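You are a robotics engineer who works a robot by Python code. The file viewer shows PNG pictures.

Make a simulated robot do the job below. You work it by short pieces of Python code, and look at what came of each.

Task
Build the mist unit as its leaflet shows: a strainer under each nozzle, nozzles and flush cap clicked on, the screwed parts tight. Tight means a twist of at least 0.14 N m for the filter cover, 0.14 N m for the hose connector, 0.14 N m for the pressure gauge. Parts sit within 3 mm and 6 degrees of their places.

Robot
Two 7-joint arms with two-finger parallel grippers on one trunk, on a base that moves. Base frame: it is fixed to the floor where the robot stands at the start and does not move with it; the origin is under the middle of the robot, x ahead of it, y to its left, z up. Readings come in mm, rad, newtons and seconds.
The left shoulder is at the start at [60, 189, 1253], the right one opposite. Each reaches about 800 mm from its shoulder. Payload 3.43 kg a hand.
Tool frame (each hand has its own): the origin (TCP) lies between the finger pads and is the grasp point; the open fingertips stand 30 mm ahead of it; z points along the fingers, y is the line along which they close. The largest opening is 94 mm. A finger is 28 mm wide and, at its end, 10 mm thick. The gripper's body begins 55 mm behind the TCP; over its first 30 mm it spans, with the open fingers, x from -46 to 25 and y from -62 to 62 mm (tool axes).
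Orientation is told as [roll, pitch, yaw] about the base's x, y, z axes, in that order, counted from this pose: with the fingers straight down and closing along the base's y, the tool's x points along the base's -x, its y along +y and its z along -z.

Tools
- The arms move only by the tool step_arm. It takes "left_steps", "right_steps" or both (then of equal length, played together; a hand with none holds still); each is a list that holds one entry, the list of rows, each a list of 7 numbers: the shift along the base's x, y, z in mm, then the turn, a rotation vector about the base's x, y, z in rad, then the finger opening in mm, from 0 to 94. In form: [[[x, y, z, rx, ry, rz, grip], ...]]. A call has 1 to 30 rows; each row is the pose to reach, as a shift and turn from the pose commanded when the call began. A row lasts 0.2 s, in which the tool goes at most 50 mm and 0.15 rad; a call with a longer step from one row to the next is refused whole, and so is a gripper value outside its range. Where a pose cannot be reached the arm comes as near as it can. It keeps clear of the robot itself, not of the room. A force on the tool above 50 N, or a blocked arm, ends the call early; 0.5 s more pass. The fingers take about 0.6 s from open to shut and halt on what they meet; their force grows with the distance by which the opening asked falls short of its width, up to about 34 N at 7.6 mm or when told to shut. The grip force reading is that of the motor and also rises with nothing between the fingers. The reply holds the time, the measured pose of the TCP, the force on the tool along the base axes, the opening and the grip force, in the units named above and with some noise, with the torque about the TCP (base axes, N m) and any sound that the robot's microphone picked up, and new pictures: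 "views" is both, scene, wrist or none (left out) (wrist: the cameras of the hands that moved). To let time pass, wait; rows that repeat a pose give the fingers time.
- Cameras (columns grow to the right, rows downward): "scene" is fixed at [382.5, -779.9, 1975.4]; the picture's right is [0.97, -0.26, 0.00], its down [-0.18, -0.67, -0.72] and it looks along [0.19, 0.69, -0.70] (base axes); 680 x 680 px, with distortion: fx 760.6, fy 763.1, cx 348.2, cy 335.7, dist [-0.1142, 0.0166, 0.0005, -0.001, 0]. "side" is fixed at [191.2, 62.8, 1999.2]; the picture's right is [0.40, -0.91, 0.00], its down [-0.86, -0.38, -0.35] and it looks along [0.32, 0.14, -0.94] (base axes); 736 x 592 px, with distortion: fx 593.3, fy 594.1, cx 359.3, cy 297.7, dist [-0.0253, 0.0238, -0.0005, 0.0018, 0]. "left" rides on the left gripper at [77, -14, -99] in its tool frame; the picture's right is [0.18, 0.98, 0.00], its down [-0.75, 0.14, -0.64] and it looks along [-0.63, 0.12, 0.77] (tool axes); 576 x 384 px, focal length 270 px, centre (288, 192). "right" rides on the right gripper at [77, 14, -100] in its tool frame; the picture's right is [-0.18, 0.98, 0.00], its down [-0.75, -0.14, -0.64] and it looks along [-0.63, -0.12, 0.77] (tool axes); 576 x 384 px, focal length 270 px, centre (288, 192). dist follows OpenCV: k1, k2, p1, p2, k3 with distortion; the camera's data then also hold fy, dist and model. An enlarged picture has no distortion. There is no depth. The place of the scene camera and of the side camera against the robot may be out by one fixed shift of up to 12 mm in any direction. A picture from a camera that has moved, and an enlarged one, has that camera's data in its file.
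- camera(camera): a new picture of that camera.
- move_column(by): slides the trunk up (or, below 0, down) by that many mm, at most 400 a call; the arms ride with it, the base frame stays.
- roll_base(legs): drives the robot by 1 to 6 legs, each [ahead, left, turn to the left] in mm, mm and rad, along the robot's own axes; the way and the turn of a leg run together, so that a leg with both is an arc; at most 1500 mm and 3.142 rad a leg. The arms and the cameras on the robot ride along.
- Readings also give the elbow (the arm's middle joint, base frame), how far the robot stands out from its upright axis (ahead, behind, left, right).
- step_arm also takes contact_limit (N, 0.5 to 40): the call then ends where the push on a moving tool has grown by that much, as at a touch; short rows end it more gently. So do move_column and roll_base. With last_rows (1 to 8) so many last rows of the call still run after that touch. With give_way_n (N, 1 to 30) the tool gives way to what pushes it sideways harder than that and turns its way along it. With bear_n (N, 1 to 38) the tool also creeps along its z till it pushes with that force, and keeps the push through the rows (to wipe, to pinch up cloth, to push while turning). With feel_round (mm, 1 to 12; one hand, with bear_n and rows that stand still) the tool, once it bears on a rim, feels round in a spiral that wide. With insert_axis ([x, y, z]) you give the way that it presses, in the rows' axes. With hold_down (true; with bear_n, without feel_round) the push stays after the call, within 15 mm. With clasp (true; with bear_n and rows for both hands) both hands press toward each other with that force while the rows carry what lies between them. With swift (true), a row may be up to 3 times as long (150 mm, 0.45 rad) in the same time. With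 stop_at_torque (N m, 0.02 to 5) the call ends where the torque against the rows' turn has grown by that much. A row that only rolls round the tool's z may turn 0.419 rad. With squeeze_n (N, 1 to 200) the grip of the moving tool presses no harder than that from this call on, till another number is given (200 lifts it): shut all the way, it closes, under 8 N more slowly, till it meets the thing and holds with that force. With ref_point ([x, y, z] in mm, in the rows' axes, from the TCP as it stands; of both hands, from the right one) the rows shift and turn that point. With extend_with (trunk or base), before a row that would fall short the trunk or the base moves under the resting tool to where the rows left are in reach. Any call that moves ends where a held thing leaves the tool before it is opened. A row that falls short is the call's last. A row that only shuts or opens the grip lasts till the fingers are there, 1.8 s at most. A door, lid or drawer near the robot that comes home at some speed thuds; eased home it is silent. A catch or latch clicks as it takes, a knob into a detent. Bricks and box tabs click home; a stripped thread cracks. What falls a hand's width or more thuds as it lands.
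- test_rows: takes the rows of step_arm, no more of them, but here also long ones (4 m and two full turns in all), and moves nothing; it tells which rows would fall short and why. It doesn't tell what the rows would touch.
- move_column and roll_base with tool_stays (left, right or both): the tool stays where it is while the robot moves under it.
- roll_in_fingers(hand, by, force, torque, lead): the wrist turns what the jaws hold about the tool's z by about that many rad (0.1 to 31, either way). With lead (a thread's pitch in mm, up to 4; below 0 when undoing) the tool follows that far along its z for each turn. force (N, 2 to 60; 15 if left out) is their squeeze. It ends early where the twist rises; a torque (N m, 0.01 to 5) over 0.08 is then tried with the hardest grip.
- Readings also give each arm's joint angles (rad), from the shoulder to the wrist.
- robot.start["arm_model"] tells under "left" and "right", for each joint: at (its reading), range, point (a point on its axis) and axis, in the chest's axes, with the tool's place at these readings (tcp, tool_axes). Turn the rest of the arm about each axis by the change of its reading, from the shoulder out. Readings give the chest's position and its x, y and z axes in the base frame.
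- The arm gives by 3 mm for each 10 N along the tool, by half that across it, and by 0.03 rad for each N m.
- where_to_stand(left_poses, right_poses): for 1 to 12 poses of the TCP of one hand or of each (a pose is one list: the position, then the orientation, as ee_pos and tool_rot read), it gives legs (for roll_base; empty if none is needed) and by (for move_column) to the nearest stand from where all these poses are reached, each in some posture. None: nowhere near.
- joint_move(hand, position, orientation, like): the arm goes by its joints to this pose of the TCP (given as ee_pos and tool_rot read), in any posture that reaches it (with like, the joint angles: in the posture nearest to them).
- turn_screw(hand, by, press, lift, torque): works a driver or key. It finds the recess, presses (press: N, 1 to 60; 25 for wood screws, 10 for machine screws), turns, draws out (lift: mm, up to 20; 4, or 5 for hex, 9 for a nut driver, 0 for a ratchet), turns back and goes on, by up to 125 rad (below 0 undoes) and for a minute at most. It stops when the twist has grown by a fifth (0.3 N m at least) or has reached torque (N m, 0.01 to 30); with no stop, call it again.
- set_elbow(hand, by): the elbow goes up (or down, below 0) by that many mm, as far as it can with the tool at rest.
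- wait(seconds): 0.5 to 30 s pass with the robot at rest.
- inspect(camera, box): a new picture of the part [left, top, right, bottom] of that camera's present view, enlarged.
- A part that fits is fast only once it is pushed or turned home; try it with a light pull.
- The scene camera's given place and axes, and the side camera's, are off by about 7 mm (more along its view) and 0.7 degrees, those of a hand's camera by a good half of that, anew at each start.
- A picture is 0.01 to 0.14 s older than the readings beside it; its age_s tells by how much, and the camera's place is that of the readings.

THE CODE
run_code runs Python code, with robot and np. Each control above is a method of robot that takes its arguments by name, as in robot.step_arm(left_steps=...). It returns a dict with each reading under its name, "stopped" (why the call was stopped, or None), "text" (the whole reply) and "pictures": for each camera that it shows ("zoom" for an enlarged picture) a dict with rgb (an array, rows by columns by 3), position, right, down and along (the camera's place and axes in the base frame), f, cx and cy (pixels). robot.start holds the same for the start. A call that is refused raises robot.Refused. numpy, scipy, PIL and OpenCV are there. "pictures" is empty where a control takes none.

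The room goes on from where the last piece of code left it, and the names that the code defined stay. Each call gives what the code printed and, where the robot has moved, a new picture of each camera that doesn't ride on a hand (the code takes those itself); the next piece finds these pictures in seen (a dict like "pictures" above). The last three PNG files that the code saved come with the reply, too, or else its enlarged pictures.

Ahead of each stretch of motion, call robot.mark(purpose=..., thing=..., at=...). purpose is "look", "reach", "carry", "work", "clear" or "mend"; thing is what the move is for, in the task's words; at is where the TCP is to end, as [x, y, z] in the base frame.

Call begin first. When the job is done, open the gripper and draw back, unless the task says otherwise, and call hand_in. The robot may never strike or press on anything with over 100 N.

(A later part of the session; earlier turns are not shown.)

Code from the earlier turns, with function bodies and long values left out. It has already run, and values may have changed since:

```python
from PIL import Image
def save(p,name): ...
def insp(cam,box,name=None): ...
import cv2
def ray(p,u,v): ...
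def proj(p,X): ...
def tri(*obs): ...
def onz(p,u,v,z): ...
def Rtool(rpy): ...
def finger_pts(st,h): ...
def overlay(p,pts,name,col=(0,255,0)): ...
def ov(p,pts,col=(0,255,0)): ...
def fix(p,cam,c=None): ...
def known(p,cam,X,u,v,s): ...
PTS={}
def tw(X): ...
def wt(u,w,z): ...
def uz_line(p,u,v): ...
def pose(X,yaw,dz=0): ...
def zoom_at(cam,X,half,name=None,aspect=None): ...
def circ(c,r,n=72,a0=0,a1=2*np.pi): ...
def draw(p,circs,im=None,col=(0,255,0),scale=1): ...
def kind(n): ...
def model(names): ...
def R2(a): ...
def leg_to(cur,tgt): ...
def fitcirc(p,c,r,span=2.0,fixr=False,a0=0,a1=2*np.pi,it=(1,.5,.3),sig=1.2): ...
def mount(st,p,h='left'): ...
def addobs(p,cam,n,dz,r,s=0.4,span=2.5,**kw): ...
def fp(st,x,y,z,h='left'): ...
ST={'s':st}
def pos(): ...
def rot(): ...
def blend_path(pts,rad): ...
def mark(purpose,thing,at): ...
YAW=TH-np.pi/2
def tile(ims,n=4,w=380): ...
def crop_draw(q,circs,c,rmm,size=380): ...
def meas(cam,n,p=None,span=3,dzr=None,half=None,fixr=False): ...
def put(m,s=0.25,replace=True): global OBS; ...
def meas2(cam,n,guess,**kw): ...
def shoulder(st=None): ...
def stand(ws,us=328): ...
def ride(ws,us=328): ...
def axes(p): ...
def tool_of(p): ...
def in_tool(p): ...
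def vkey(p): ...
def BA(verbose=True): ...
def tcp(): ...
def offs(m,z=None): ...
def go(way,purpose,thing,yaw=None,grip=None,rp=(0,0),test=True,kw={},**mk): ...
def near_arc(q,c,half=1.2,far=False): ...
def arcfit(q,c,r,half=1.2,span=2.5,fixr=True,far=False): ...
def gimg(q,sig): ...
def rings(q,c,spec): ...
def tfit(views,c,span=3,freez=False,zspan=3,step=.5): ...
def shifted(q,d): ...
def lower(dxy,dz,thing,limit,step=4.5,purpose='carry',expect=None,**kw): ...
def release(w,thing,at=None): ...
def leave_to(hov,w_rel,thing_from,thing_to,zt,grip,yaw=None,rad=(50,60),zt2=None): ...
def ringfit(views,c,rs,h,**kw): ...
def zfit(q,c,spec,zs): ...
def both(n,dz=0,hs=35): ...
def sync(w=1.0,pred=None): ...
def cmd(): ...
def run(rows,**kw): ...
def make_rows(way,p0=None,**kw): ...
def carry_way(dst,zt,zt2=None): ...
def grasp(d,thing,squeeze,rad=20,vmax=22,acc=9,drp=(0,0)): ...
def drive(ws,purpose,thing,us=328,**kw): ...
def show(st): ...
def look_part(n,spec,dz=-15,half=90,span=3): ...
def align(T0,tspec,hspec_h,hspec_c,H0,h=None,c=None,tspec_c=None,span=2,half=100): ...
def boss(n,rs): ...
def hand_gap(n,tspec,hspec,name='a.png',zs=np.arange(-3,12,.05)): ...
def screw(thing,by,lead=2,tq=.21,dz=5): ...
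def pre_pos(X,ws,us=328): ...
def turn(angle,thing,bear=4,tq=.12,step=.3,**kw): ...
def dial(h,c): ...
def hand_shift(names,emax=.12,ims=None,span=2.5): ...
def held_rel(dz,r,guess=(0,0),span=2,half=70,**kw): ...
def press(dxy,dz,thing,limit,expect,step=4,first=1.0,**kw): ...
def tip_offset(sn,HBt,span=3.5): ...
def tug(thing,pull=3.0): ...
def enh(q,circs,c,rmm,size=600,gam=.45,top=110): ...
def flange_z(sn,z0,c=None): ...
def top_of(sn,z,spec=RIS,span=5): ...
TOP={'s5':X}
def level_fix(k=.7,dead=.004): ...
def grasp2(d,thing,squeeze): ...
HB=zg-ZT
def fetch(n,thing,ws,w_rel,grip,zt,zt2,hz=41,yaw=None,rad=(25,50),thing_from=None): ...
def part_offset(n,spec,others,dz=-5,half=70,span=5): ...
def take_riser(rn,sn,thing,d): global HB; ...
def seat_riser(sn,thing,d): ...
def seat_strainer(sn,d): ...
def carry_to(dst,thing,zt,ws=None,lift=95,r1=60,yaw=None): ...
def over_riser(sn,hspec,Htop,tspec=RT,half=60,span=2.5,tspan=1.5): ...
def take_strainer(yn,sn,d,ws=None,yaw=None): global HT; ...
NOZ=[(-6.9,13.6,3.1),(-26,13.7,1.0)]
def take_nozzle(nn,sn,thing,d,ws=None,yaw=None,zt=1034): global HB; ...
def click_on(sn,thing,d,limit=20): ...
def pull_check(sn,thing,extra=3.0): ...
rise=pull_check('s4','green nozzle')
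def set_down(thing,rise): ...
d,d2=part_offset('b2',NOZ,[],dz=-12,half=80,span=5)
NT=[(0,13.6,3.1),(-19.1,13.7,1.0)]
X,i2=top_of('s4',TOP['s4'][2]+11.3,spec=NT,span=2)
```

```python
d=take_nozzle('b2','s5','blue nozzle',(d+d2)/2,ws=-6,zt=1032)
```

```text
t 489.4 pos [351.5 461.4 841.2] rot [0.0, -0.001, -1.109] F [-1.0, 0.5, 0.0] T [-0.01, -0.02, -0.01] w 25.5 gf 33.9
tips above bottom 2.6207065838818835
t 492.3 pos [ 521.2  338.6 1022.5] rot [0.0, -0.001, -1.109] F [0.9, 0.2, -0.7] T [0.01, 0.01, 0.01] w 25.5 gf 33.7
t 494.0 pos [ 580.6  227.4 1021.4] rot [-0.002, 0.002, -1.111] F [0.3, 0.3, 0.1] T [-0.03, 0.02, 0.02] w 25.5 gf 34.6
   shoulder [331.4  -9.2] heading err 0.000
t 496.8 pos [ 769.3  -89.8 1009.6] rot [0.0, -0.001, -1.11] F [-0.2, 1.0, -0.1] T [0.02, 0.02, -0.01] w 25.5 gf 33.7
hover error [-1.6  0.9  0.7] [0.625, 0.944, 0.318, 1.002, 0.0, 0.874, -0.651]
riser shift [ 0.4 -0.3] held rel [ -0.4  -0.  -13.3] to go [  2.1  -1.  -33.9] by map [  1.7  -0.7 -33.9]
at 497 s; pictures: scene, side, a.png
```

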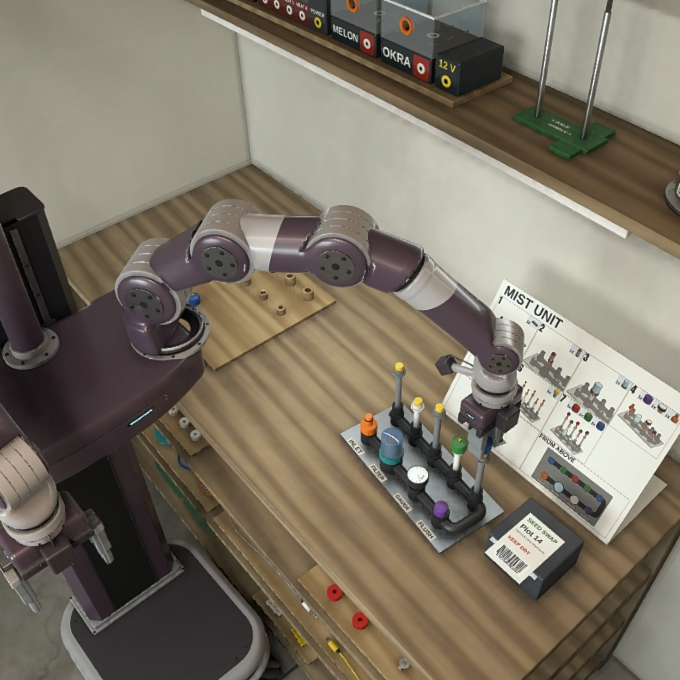

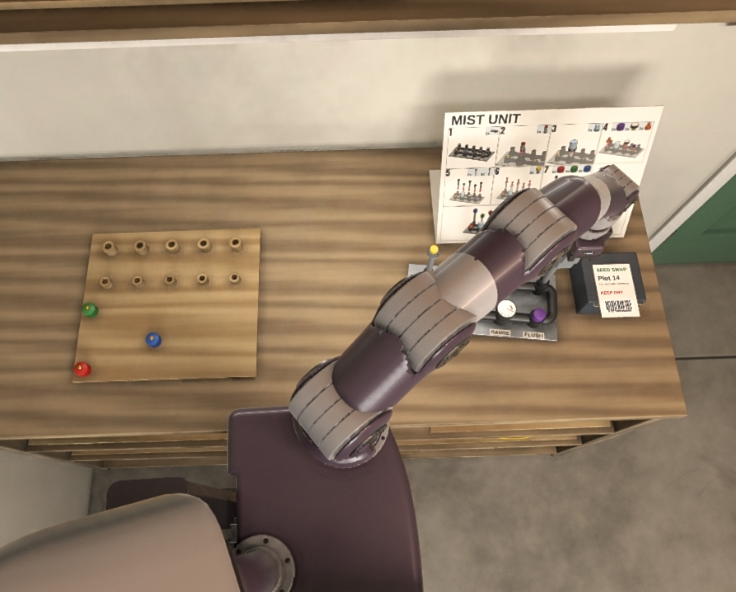

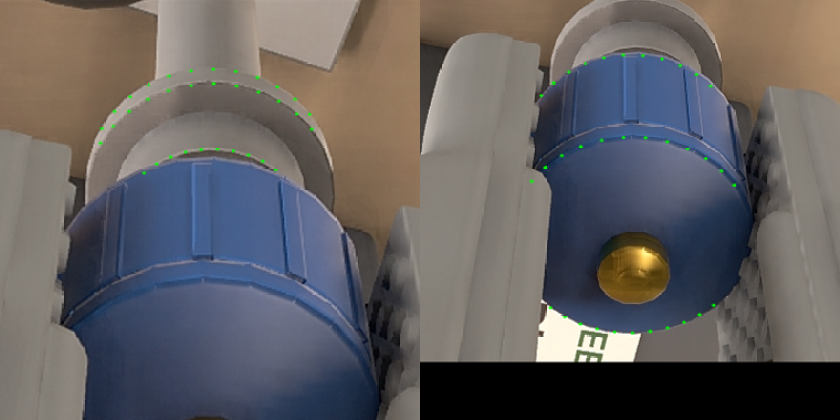

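```python
st,gap=click_on('s5','blue nozzle',d*[.6,.7,1])
if 'snap' in st['text'] and gap<1.5: rise=pull_check('s5','blue nozzle',extra=2.0)
else: zoom_at('scene',TOP['s5'],25,'a.png');zoom_at('left',pos()-[0,0,30],80,'b.png')
```

```text
t 498.9 pos [770.8 -91.8 987. ] rot [0.002, -0.004, -1.112] F [-1.4, 0.0, 16.4] T [0.04, 0.11, 0.02] w 25.5 gf 34.1
   | heard: snap
   moved [  1.6  -1.2 -23.6]
gap to flange by hand height -0.8357925957257066
t 499.8 pos [771.3 -90.9 989.1] rot [0.0, -0.001, -1.11] F [0.0, -0.4, -0.6] T [-0.09, 0.01, -0.02] w 25.5 gf 34.4
   up cmd 9.9, moved [ 0.5 -0.   2.6]
at 500 s; pictures: scene, side, b.png
```

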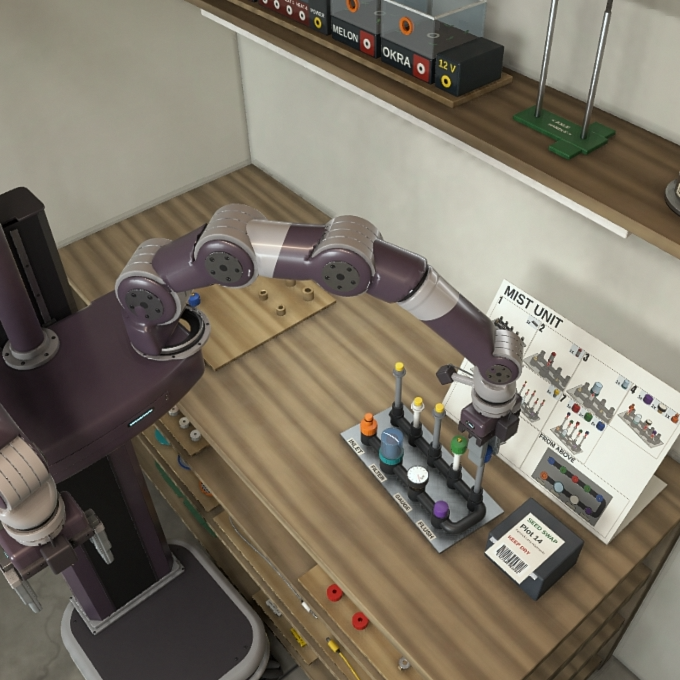

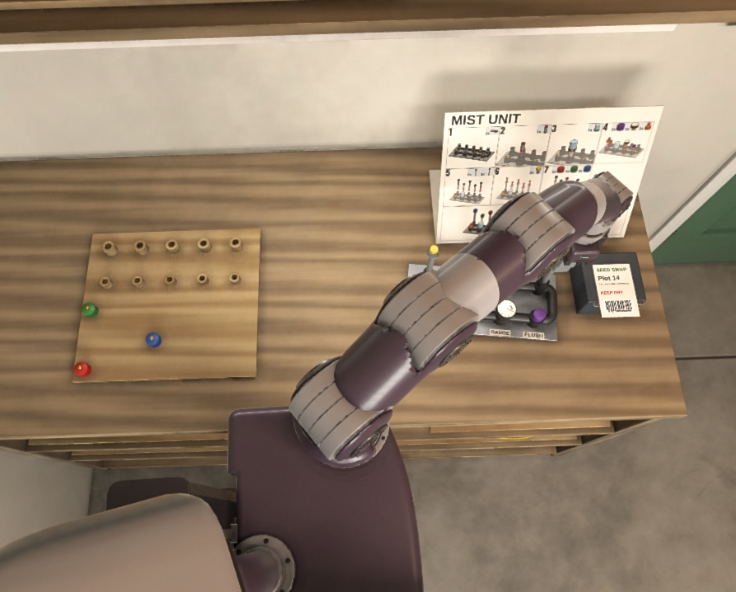

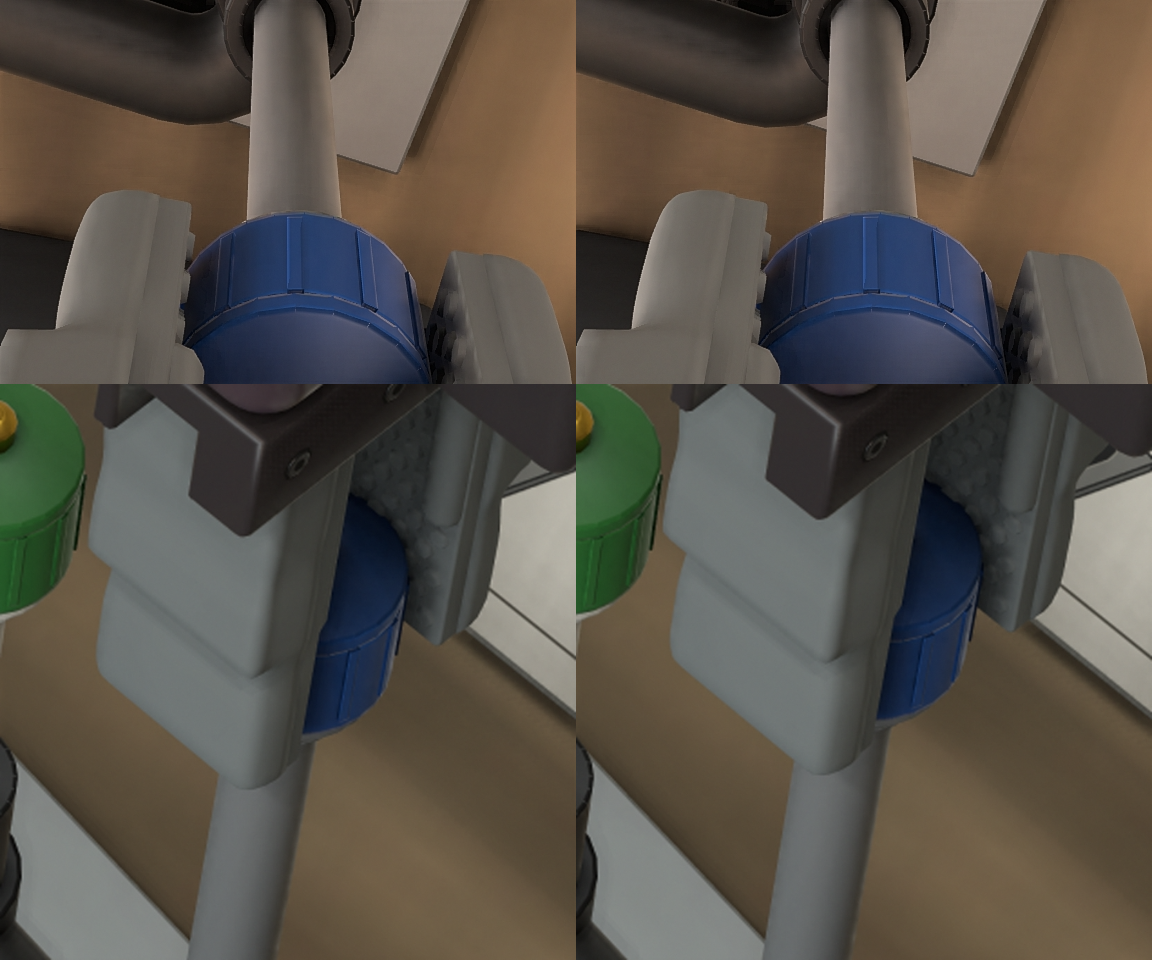

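```python
q=fix(zoom_at('side',PTS['red'],25),'side');X,im=tfit([(q,NOZ)],np.r_[PTS['red'][:2],834.5],span=5);print('red',X,X-PTS['red']);PTS['red']=X
set_down('blue nozzle',rise)
fetch('red','red nozzle',398,42,42,1036,965,hz=44,rad=(22,80))
d,d2=part_offset('red',NOZ,[],dz=-12,half=90,span=9)
X,i2=top_of('s5',TOP['s5'][2]+11.3,spec=NT,span=2);print('expected z',TOP['s5'][2]+11.3);Image.fromarray(tile(i2+im,n=3)).save('b.png')
```

```text
red [219.9 704.4 834.5] [-1.1  1.6 -0. ]
t 500.3 pos [771.7 -90.5 986.1] rot [0.0, 0.001, -1.11] F [0.4, -1.5, 3.2] T [-0.01, 0.0, 0.01] w 25.5 gf 34.1
t 505.2 pos [402.4 340.8 879.9] rot [0.0, -0.001, -1.11] F [-1.8, -0.1, -0.1] T [0.02, -0.01, -0.01] w 41.7 gf 0.0
t 508.2 pos [220.6 705.1 877.9] rot [-0.002, 0.0, -1.117] F [-0.3, -0.1, -0.2] T [0.0, -0.01, 0.03] w 41.7 gf 0.1
   shoulder [329.2 400.2] heading err 0.000
hover error [ 0.1  1.7 -0.4] [2.182, 0.236, 1.464, 1.445, -0.414, -0.002, -1.796]
red hand camera offset [  0.5   0.  -43.6] by map [ -0.1  -1.7 -43.6]
    red [-0.4  2.8] r 14.06 e 0.14
   by features [ -0.1  -1.7 -43.6]
s5 top [770.6 -90.4 973.7] lean [-0.5  0.2]
expected z 973.7629914315714
at 508 s; pictures: scene, side, a.png, b.png
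```

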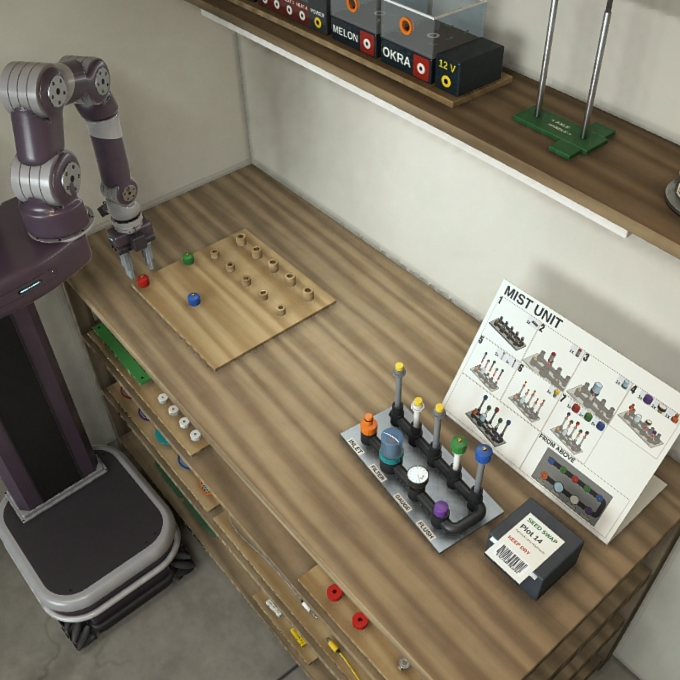

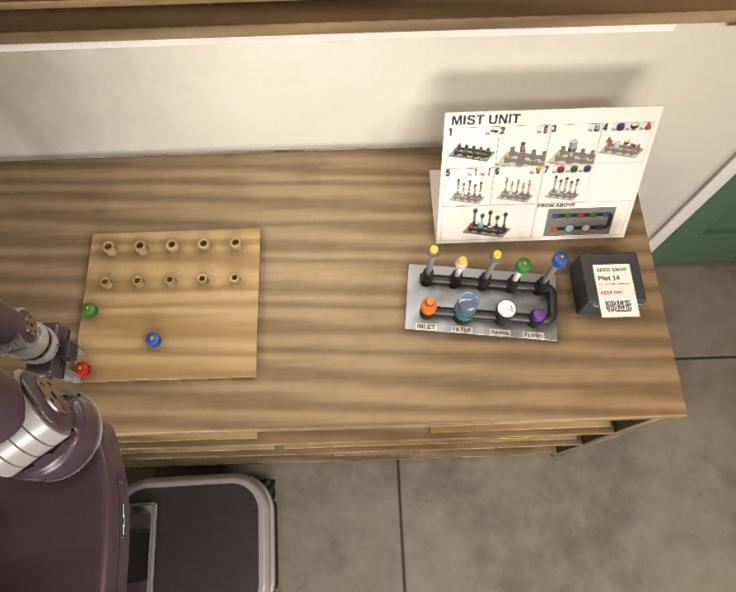

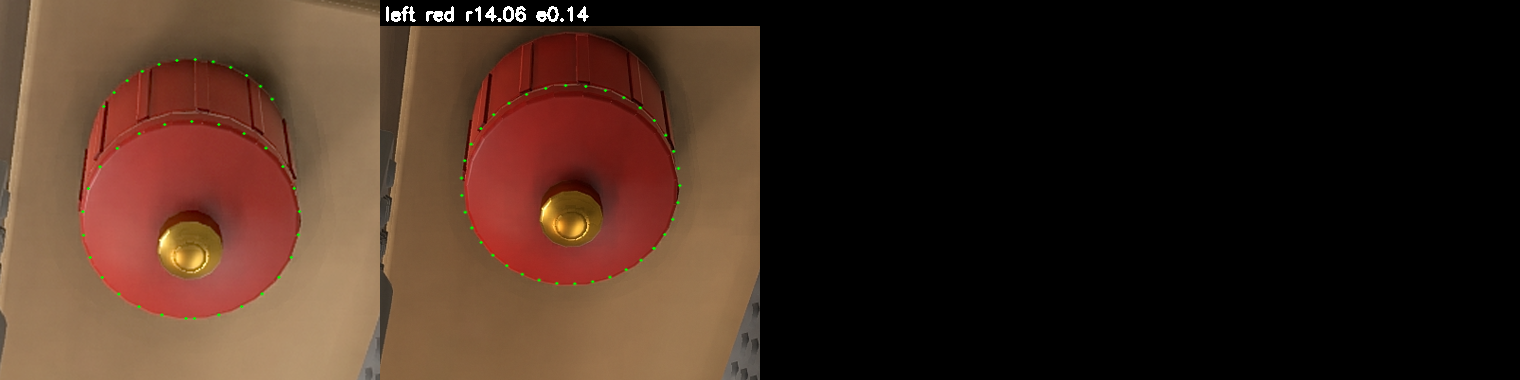

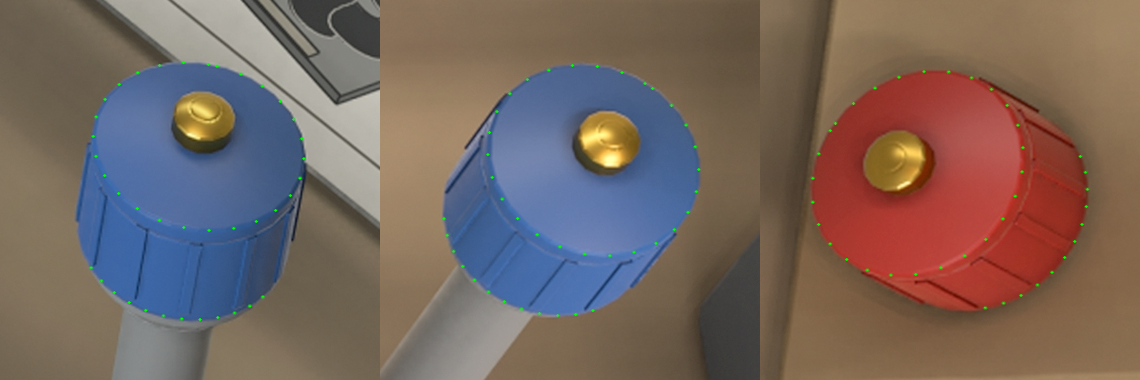

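```python
def carry_to(dst,thing,zt,ws=None,lift=75,r1=55,yaw=None):
    yaw=YAW if yaw is None else yaw
    r2=max(10,min(45,zt-dst[2]-6))
    if ws is None:
        p0=cmd();pre=wt(tw(dst)[0],-120,zt)
        way=[p0+[0,0,lift],pre,np.r_[dst[:2],zt],dst] if tw(dst)[1]<-200 else [p0+[0,0,lift],np.r_[dst[:2],zt],dst]
        st=go(way,'carry',thing,yaw=yaw,rad=[r1,80,r2] if len(way)==4 else [r1,r2],rspan=(.15,.9));assert st is not None
    else:
        dw=ws-shoulder()[1];mid=wt(665,-50-dw,zt-10)
        st=go([cmd()+[0,0,lift],mid],'carry',thing,yaw=yaw,rad=[r1],rspan=(.15,.95));assert st is not None
        drive(ws,'carry',thing)
        st=go([np.r_[dst[:2],zt],dst],'carry',thing,yaw=yaw,rad=[r2]);assert st is not None
    print('hover error',tcp()-dst,st['left_joint angles'])
d=take_nozzle('red','s3','red nozzle',np.array([.4,-.2,-43.6]),ws=98,zt=1032)
```

```text
t 509.8 pos [221.2 704.  842.5] rot [-0.004, 0.0, -1.117] F [1.0, 0.0, -1.1] T [0.0, 0.01, -0.01] w 26.1 gf 33.8
tips above bottom 3.954938810582462
t 513.2 pos [ 482.9  519.7 1021.7] rot [0.001, 0.002, -1.107] F [0.2, -0.1, -0.3] T [-0.01, 0.05, 0.0] w 26.1 gf 33.7
t 515.7 pos [ 613.9  250.2 1021.8] rot [0.002, 0.004, -1.109] F [-0.6, 0.3, 0.1] T [-0.02, 0.01, 0.0] w 26.1 gf 33.9
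   shoulder [323.2 100.2] heading err -0.004
t 517.8 pos [ 731.5   23.4 1010.8] rot [0.002, 0.002, -1.109] F [-0.2, 0.1, -0.1] T [-0.02, 0.04, 0.04] w 26.1 gf 33.7
hover error [ 0.1  1.  -0. ] [0.675, 1.021, 0.173, 1.068, -0.003, 0.876, -0.691]
riser shift [-0.4  0.4] held rel [ -0.2   0.1 -14.7] to go [ -0.3  -0.6 -33.3] by map [  0.1  -0.9 -33.3]
at 518 s; pictures: scene, side, a.png
```

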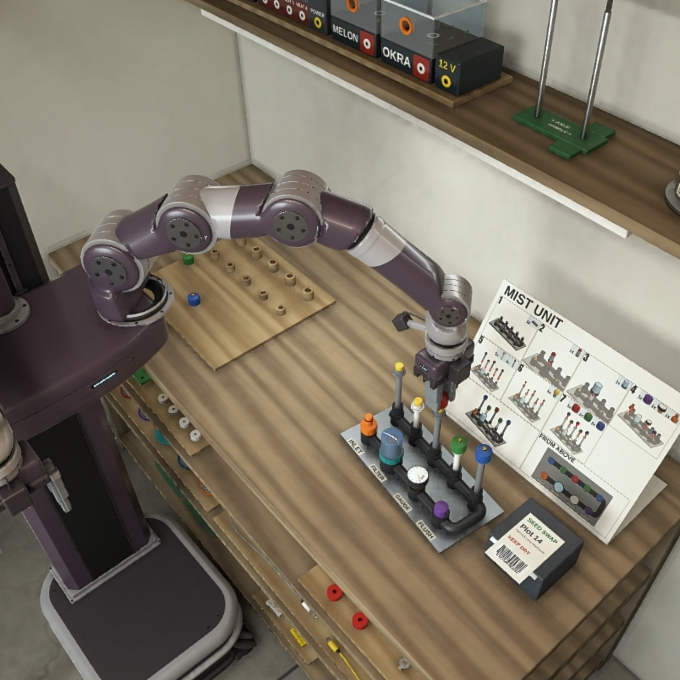

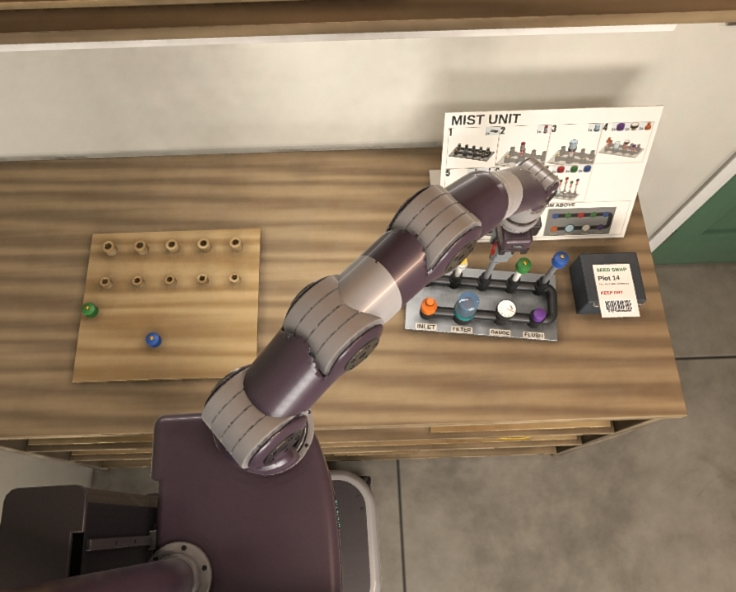

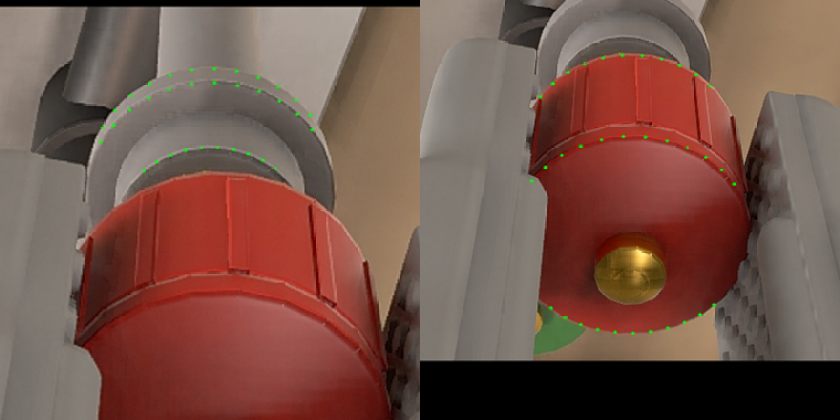

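```python
z=zoom_at('scene',TOP['s3']+[0,0,8],22,'a.png');q=fix(z,'scene')
def yellow(q,sn):
    u,v=proj(q,TOP[sn]+[0,0,3]);a=np.asarray(q['rgb'],float)[int(v)-60:int(v)+60,int(u)-70:int(u)+70]
    return int(((a[...,0]>90)&(a[...,1]>70)&(a[...,2]<.35*a[...,1])).sum())
ny=yellow(q,'s3');print('yellow px',ny);assert ny>200
st,gap=click_on('s3','red nozzle',d*[.8,.6,1])
if 'snap' in st['text'] and gap<1.5: rise=pull_check('s3','red nozzle',extra=2.0)
else: zoom_at('scene',TOP['s3'],25,'c.png');zoom_at('left',pos()-[0,0,30],80,'b.png')
```

```text
yellow px 1941
t 519.8 pos [731.3  21.7 988.8] rot [0.005, -0.005, -1.109] F [-1.2, 0.1, 17.1] T [-0.06, 0.03, 0.0] w 26.1 gf 33.8
   | heard: snap
   moved [  0.5  -1.5 -22.8]
gap to flange by hand height -0.8416635182982191
t 520.6 pos [731.4  23.  989.3] rot [0.001, 0.002, -1.108] F [-0.7, -0.7, 0.6] T [-0.05, -0.03, -0.02] w 26.1 gf 34.2
   up cmd 10.2, moved [-0.4  1.2  1.7]
at 521 s; pictures: scene, side, a.png, b.png
```

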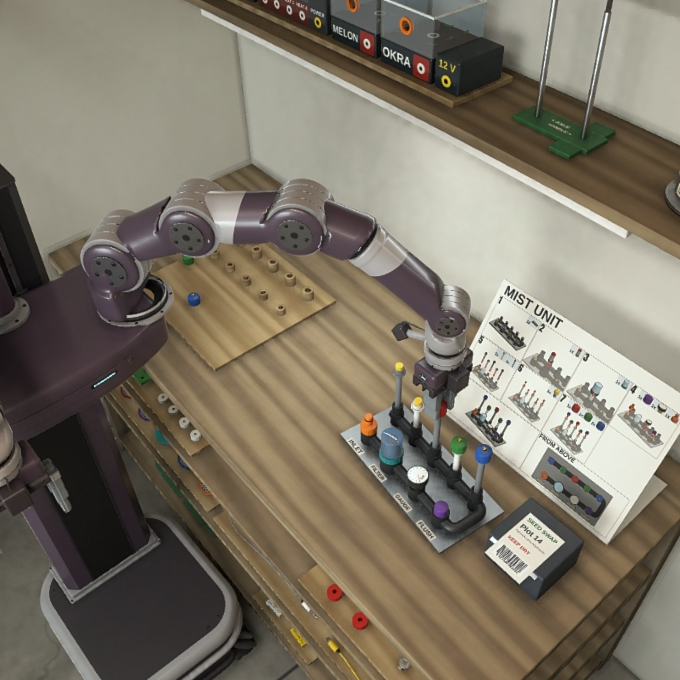

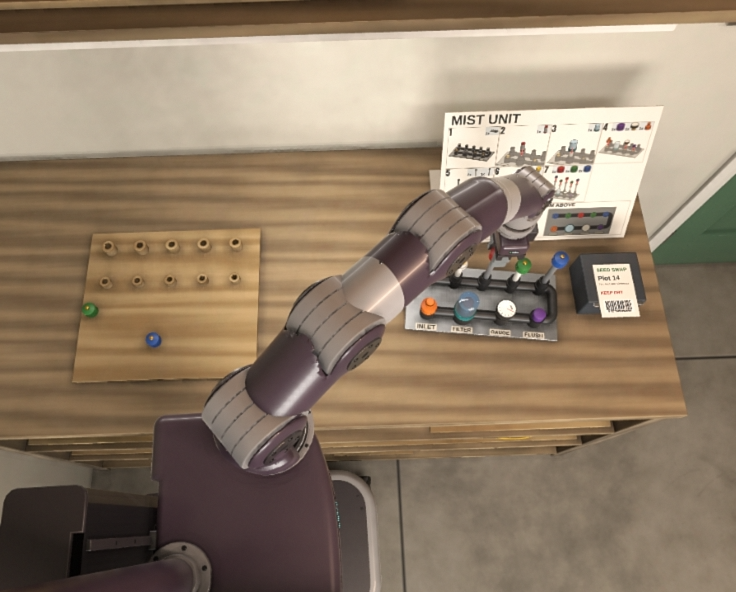

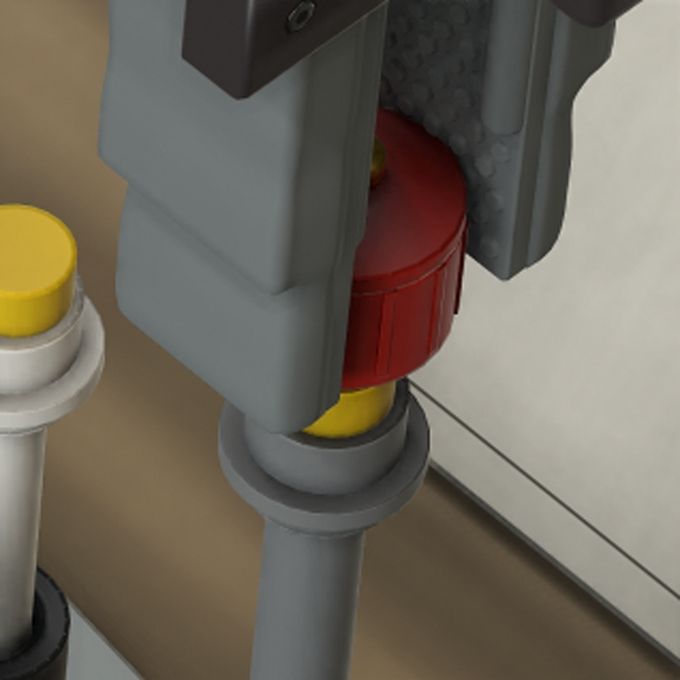

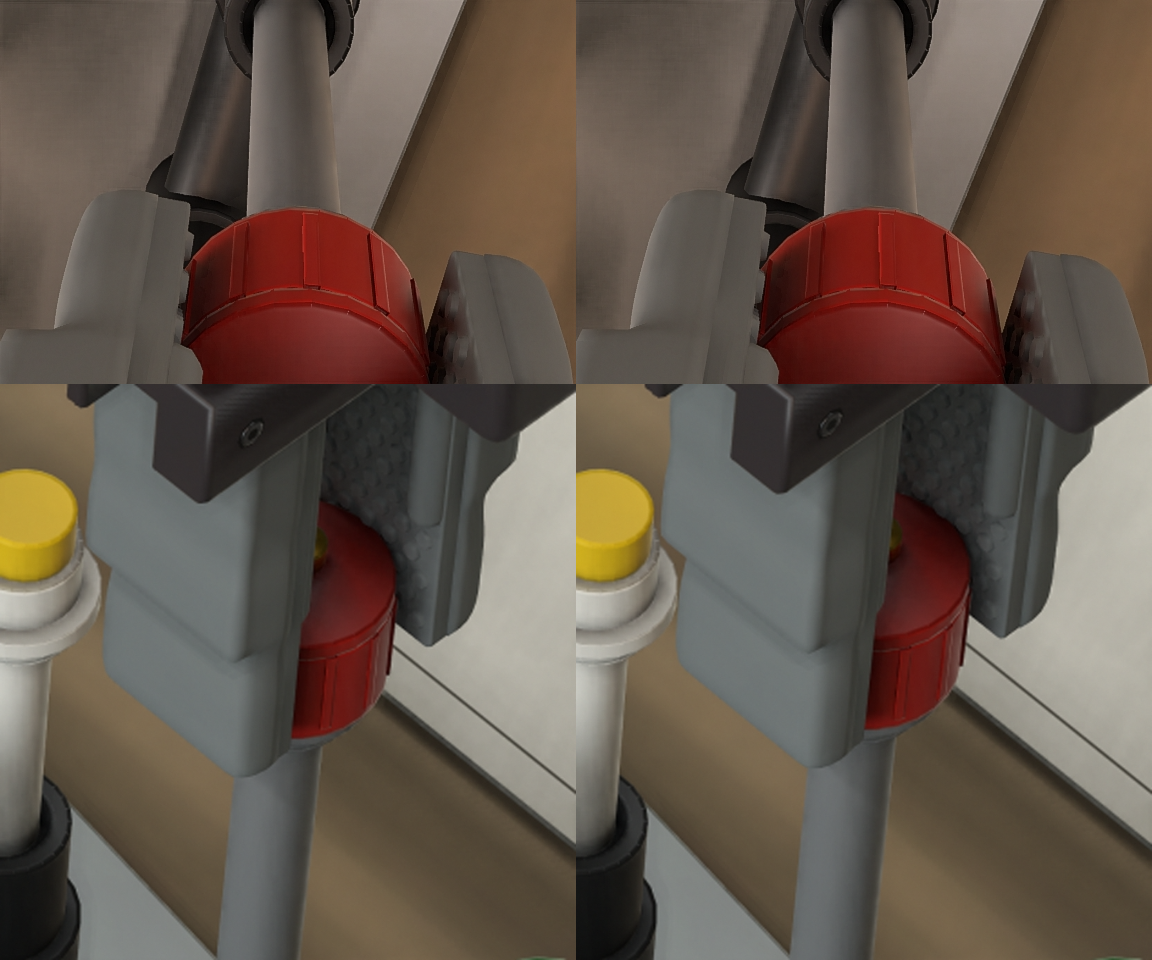

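```python
set_down('red nozzle',rise)
fetch('b1','blue nozzle',210,42,42,1036,965,hz=43,rad=(22,80))
d,d2=part_offset('b1',NOZ,[],dz=-12,half=85,span=6)
X,i2=top_of('s3',TOP['s3'][2]+11.3,spec=NT,span=2);print('expected z',TOP['s3'][2]+11.3);Image.fromarray(tile(i2,n=2)).save('b.png')
```

```text
t 521.1 pos [731.5  21.8 988. ] rot [0.0, 0.004, -1.108] F [-0.2, -0.2, 1.5] T [-0.04, -0.02, -0.02] w 26.1 gf 34.7
t 525.6 pos [379.6 502.3 877.5] rot [0.0, -0.003, -1.119] F [-0.3, -0.7, 0.3] T [-0.01, 0.02, -0.02] w 41.9 gf 0.0
t 527.3 pos [331.7 605.3 876.7] rot [0.0, -0.005, -1.114] F [0.3, 0.6, 0.2] T [0.0, -0.03, 0.01] w 41.9 gf 0.0
   shoulder [327.8 211.8] heading err 0.003
hover error [-2.9  3.  -1.7] [2.208, 0.71, 0.805, 1.634, -0.183, -0.009, -2.054]
b1 hand camera offset [  2.9  -2.6 -41.3] by map [  2.9  -3.  -41.3]
    b1 [-1.1  2.1] r 14.00 e 0.14
   by features [  2.9  -3.  -41.3]
s3 top [730.8  22.8 973.9] lean [-0.6  0.2]
expected z 974.1549577849456
at 527 s; pictures: scene, side, a.png, b.png
```

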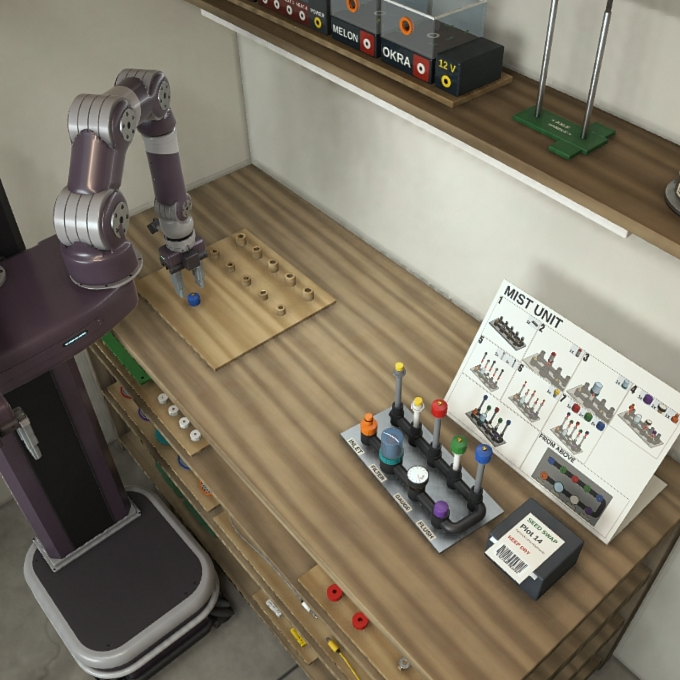

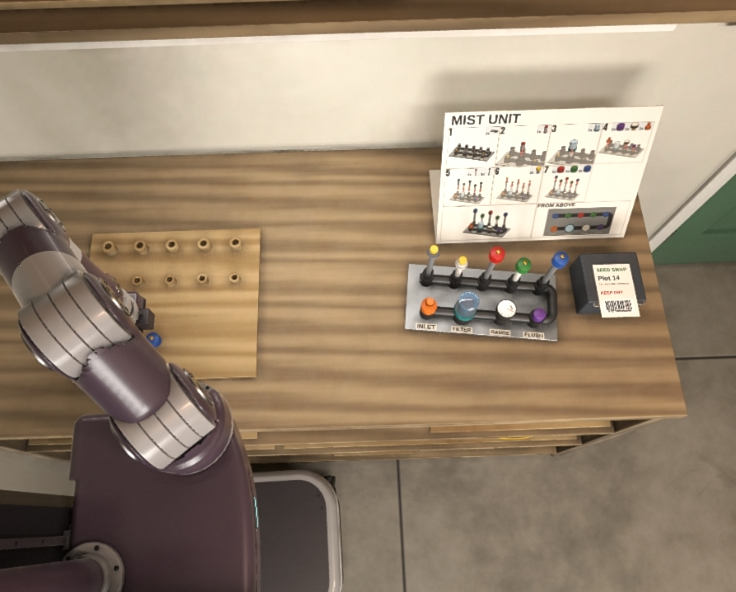

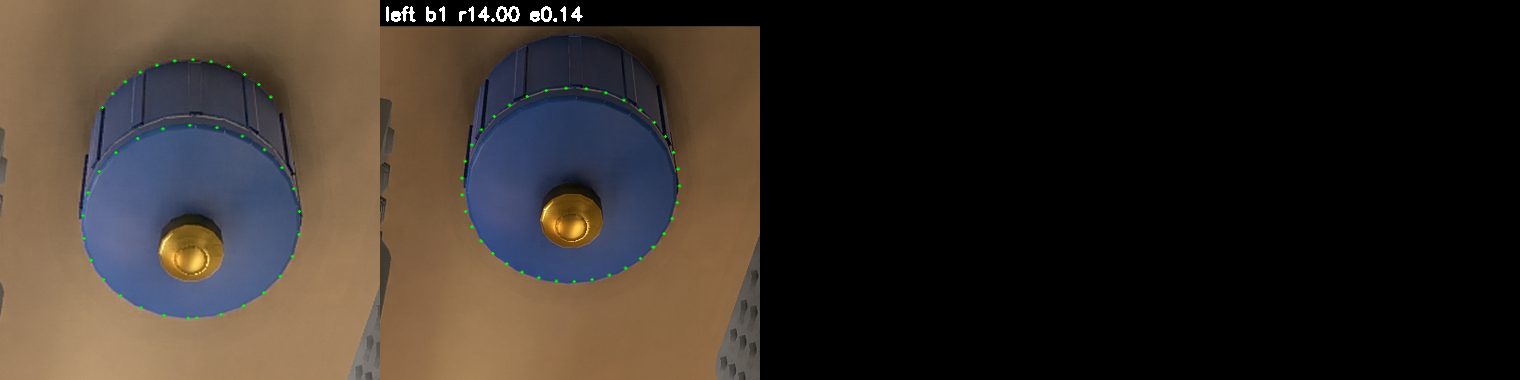

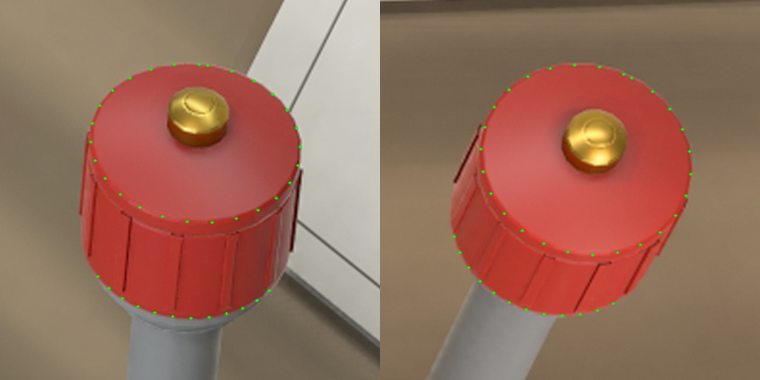

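```python
d=take_nozzle('b1','s1','blue nozzle',d,zt=1028)
z=zoom_at('scene',TOP['s1']+[0,0,8],22,'b.png');print('yellow px',yellow(fix(z,'scene'),'s1'))
```

```text
t 529.3 pos [335.5 600.2 843.3] rot [0.002, 0.002, -1.113] F [0.2, -1.0, -0.7] T [-0.01, 0.02, -0.01] w 26.2 gf 33.8
tips above bottom 3.7378545453234437
t 533.9 pos [ 693.4  136.2 1013.1] rot [0.002, 0.004, -1.113] F [-0.2, -0.1, 0.2] T [0.0, 0.05, -0.01] w 26.2 gf 34.1
hover error [1.  0.2 1.9] [0.695, 0.944, 0.368, 0.909, -0.003, 0.92, -0.721]
riser shift [ 0.3 -0.1] held rel [ -1.1   1.7 -14.4] to go [  0.6  -2.  -34.8] by map [  0.3  -1.9 -34.8]
yellow px 3144
at 534 s; pictures: scene, side, a.png, b.png
```

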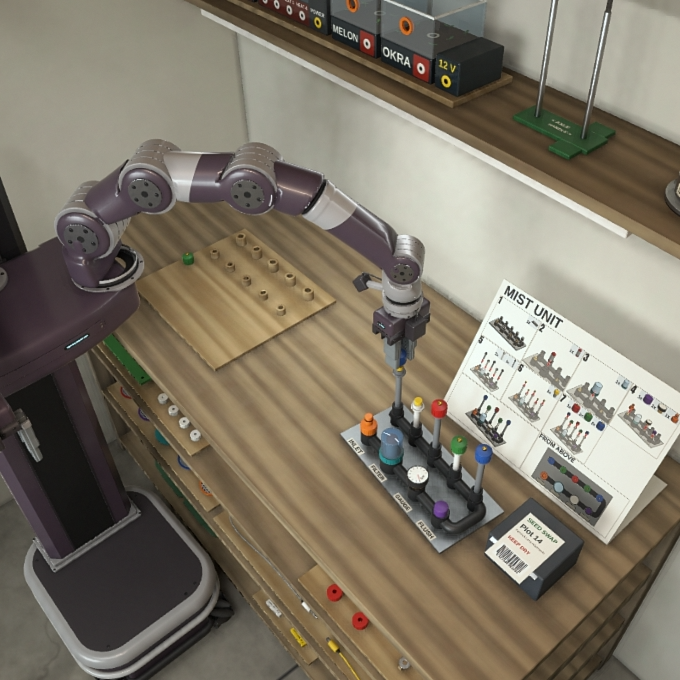

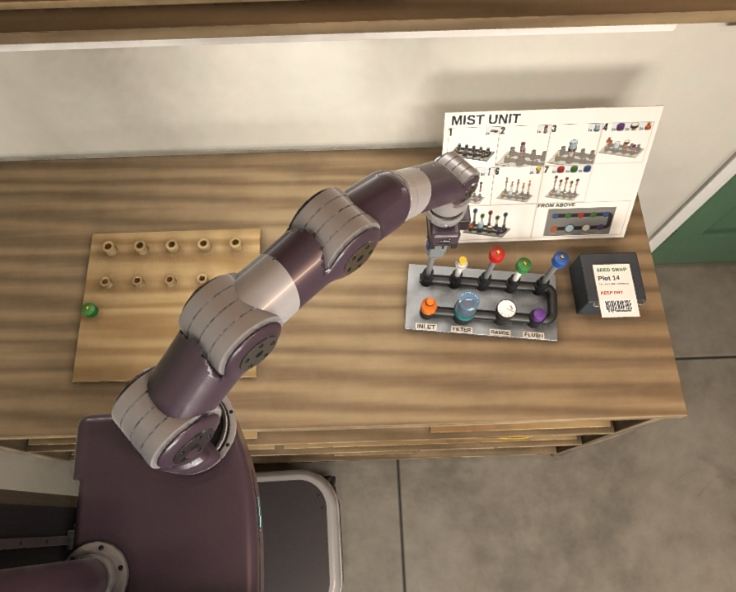

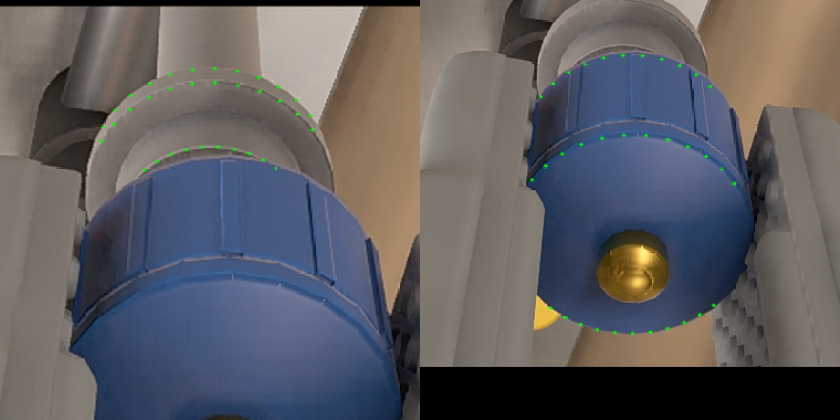

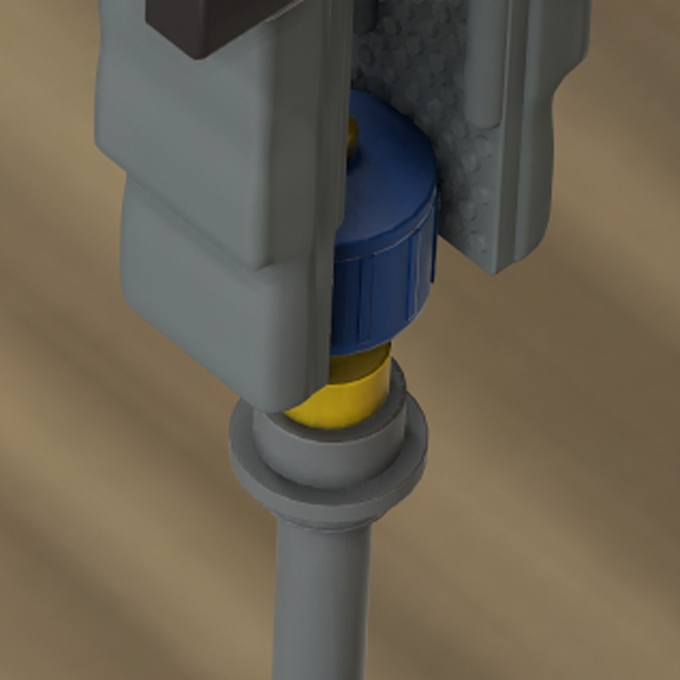

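```python
st,gap=click_on('s1','blue nozzle',d*[.5,.75,1])
if 'snap' in st['text'] and gap<1.5: rise=pull_check('s1','blue nozzle',extra=2.6)
else: zoom_at('scene',TOP['s1'],25,'c.png');zoom_at('left',pos()-[0,0,30],80,'b.png')
```

```text
t 535.7 pos [693.9 133.4 988. ] rot [0.003, 0.002, -1.113] F [-0.6, -0.1, 14.1] T [0.06, 0.14, 0.01] w 26.2 gf 34.6
   | heard: snap
   moved [  1.4  -2.7 -24.8]
gap to flange by hand height -0.9065962278642701
t 536.4 pos [693.3 132.1 987. ] rot [0.002, 0.004, -1.113] F [-0.8, -0.6, 0.4] T [0.01, -0.06, 0.02] w 26.2 gf 33.6
   up cmd 9.4, moved [-0.8 -1.  -0.6]
at 536 s; pictures: scene, side, b.png
```

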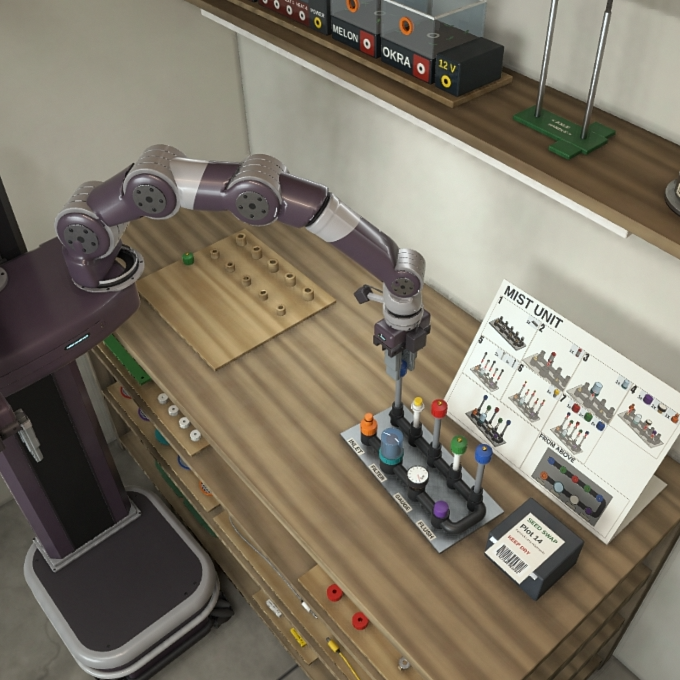

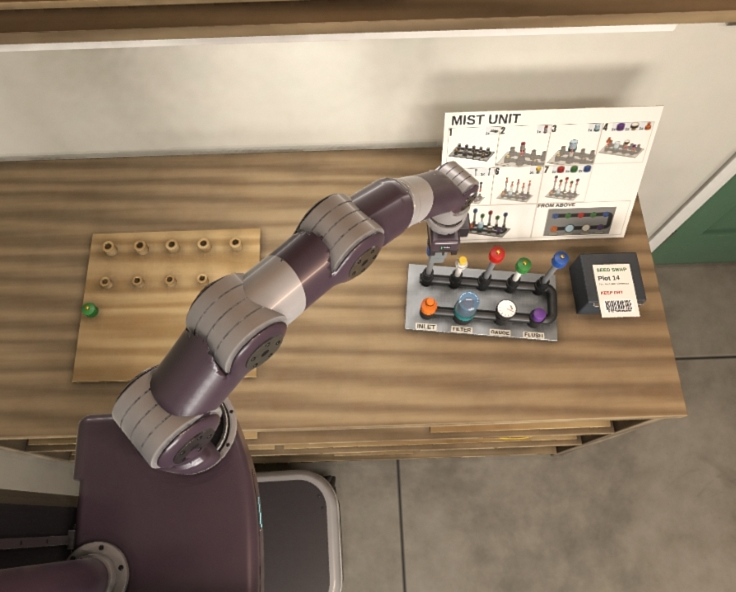

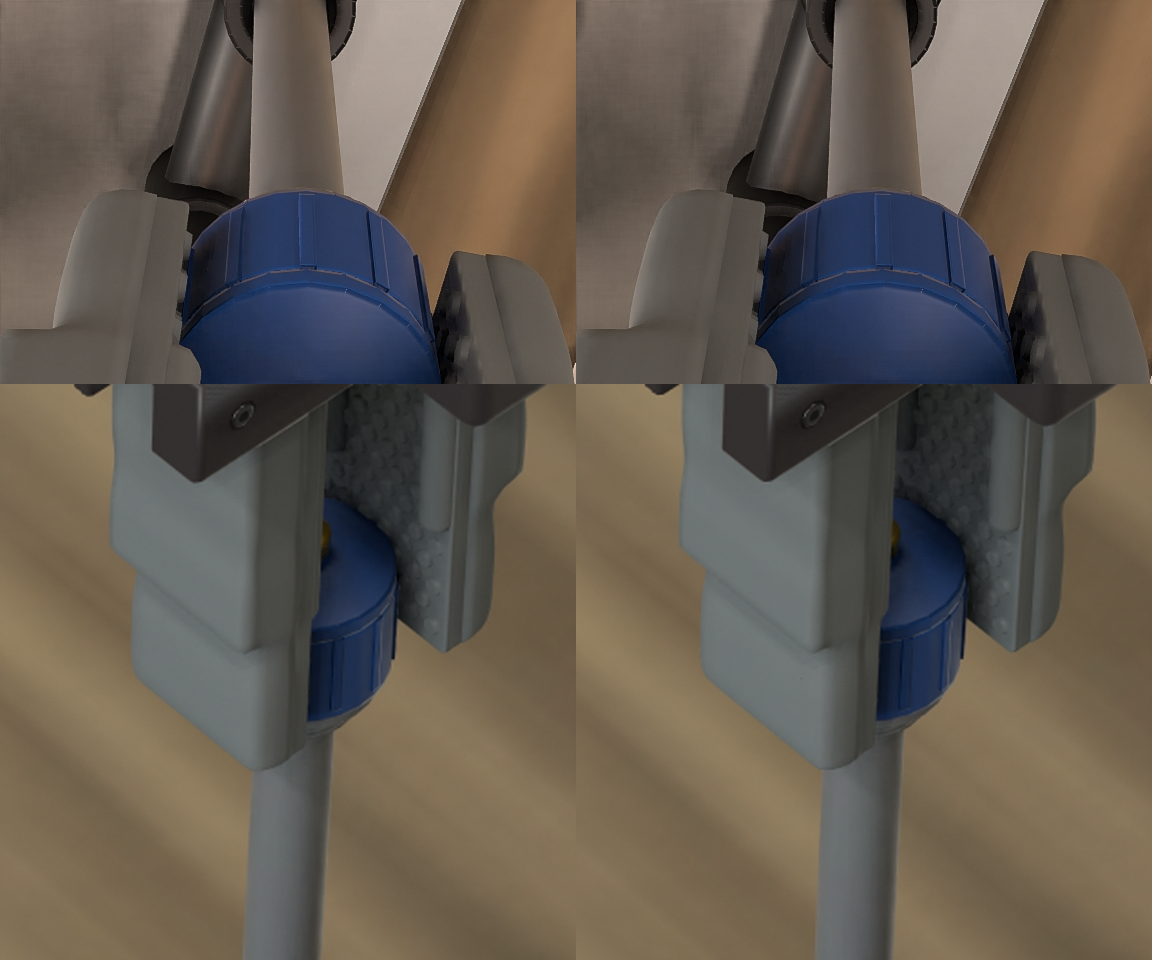

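```python
rise=pull_check('s1','blue nozzle',extra=3.2)
```

```text
t 537.1 pos [691.7 133.  990.8] rot [0.003, 0.004, -1.113] F [1.2, -0.7, 0.3] T [0.01, -0.08, 0.0] w 26.2 gf 34.1
   up cmd 3.4, moved [-1.4  0.6  4.6]
at 537 s; pictures: scene, side, b.png
```

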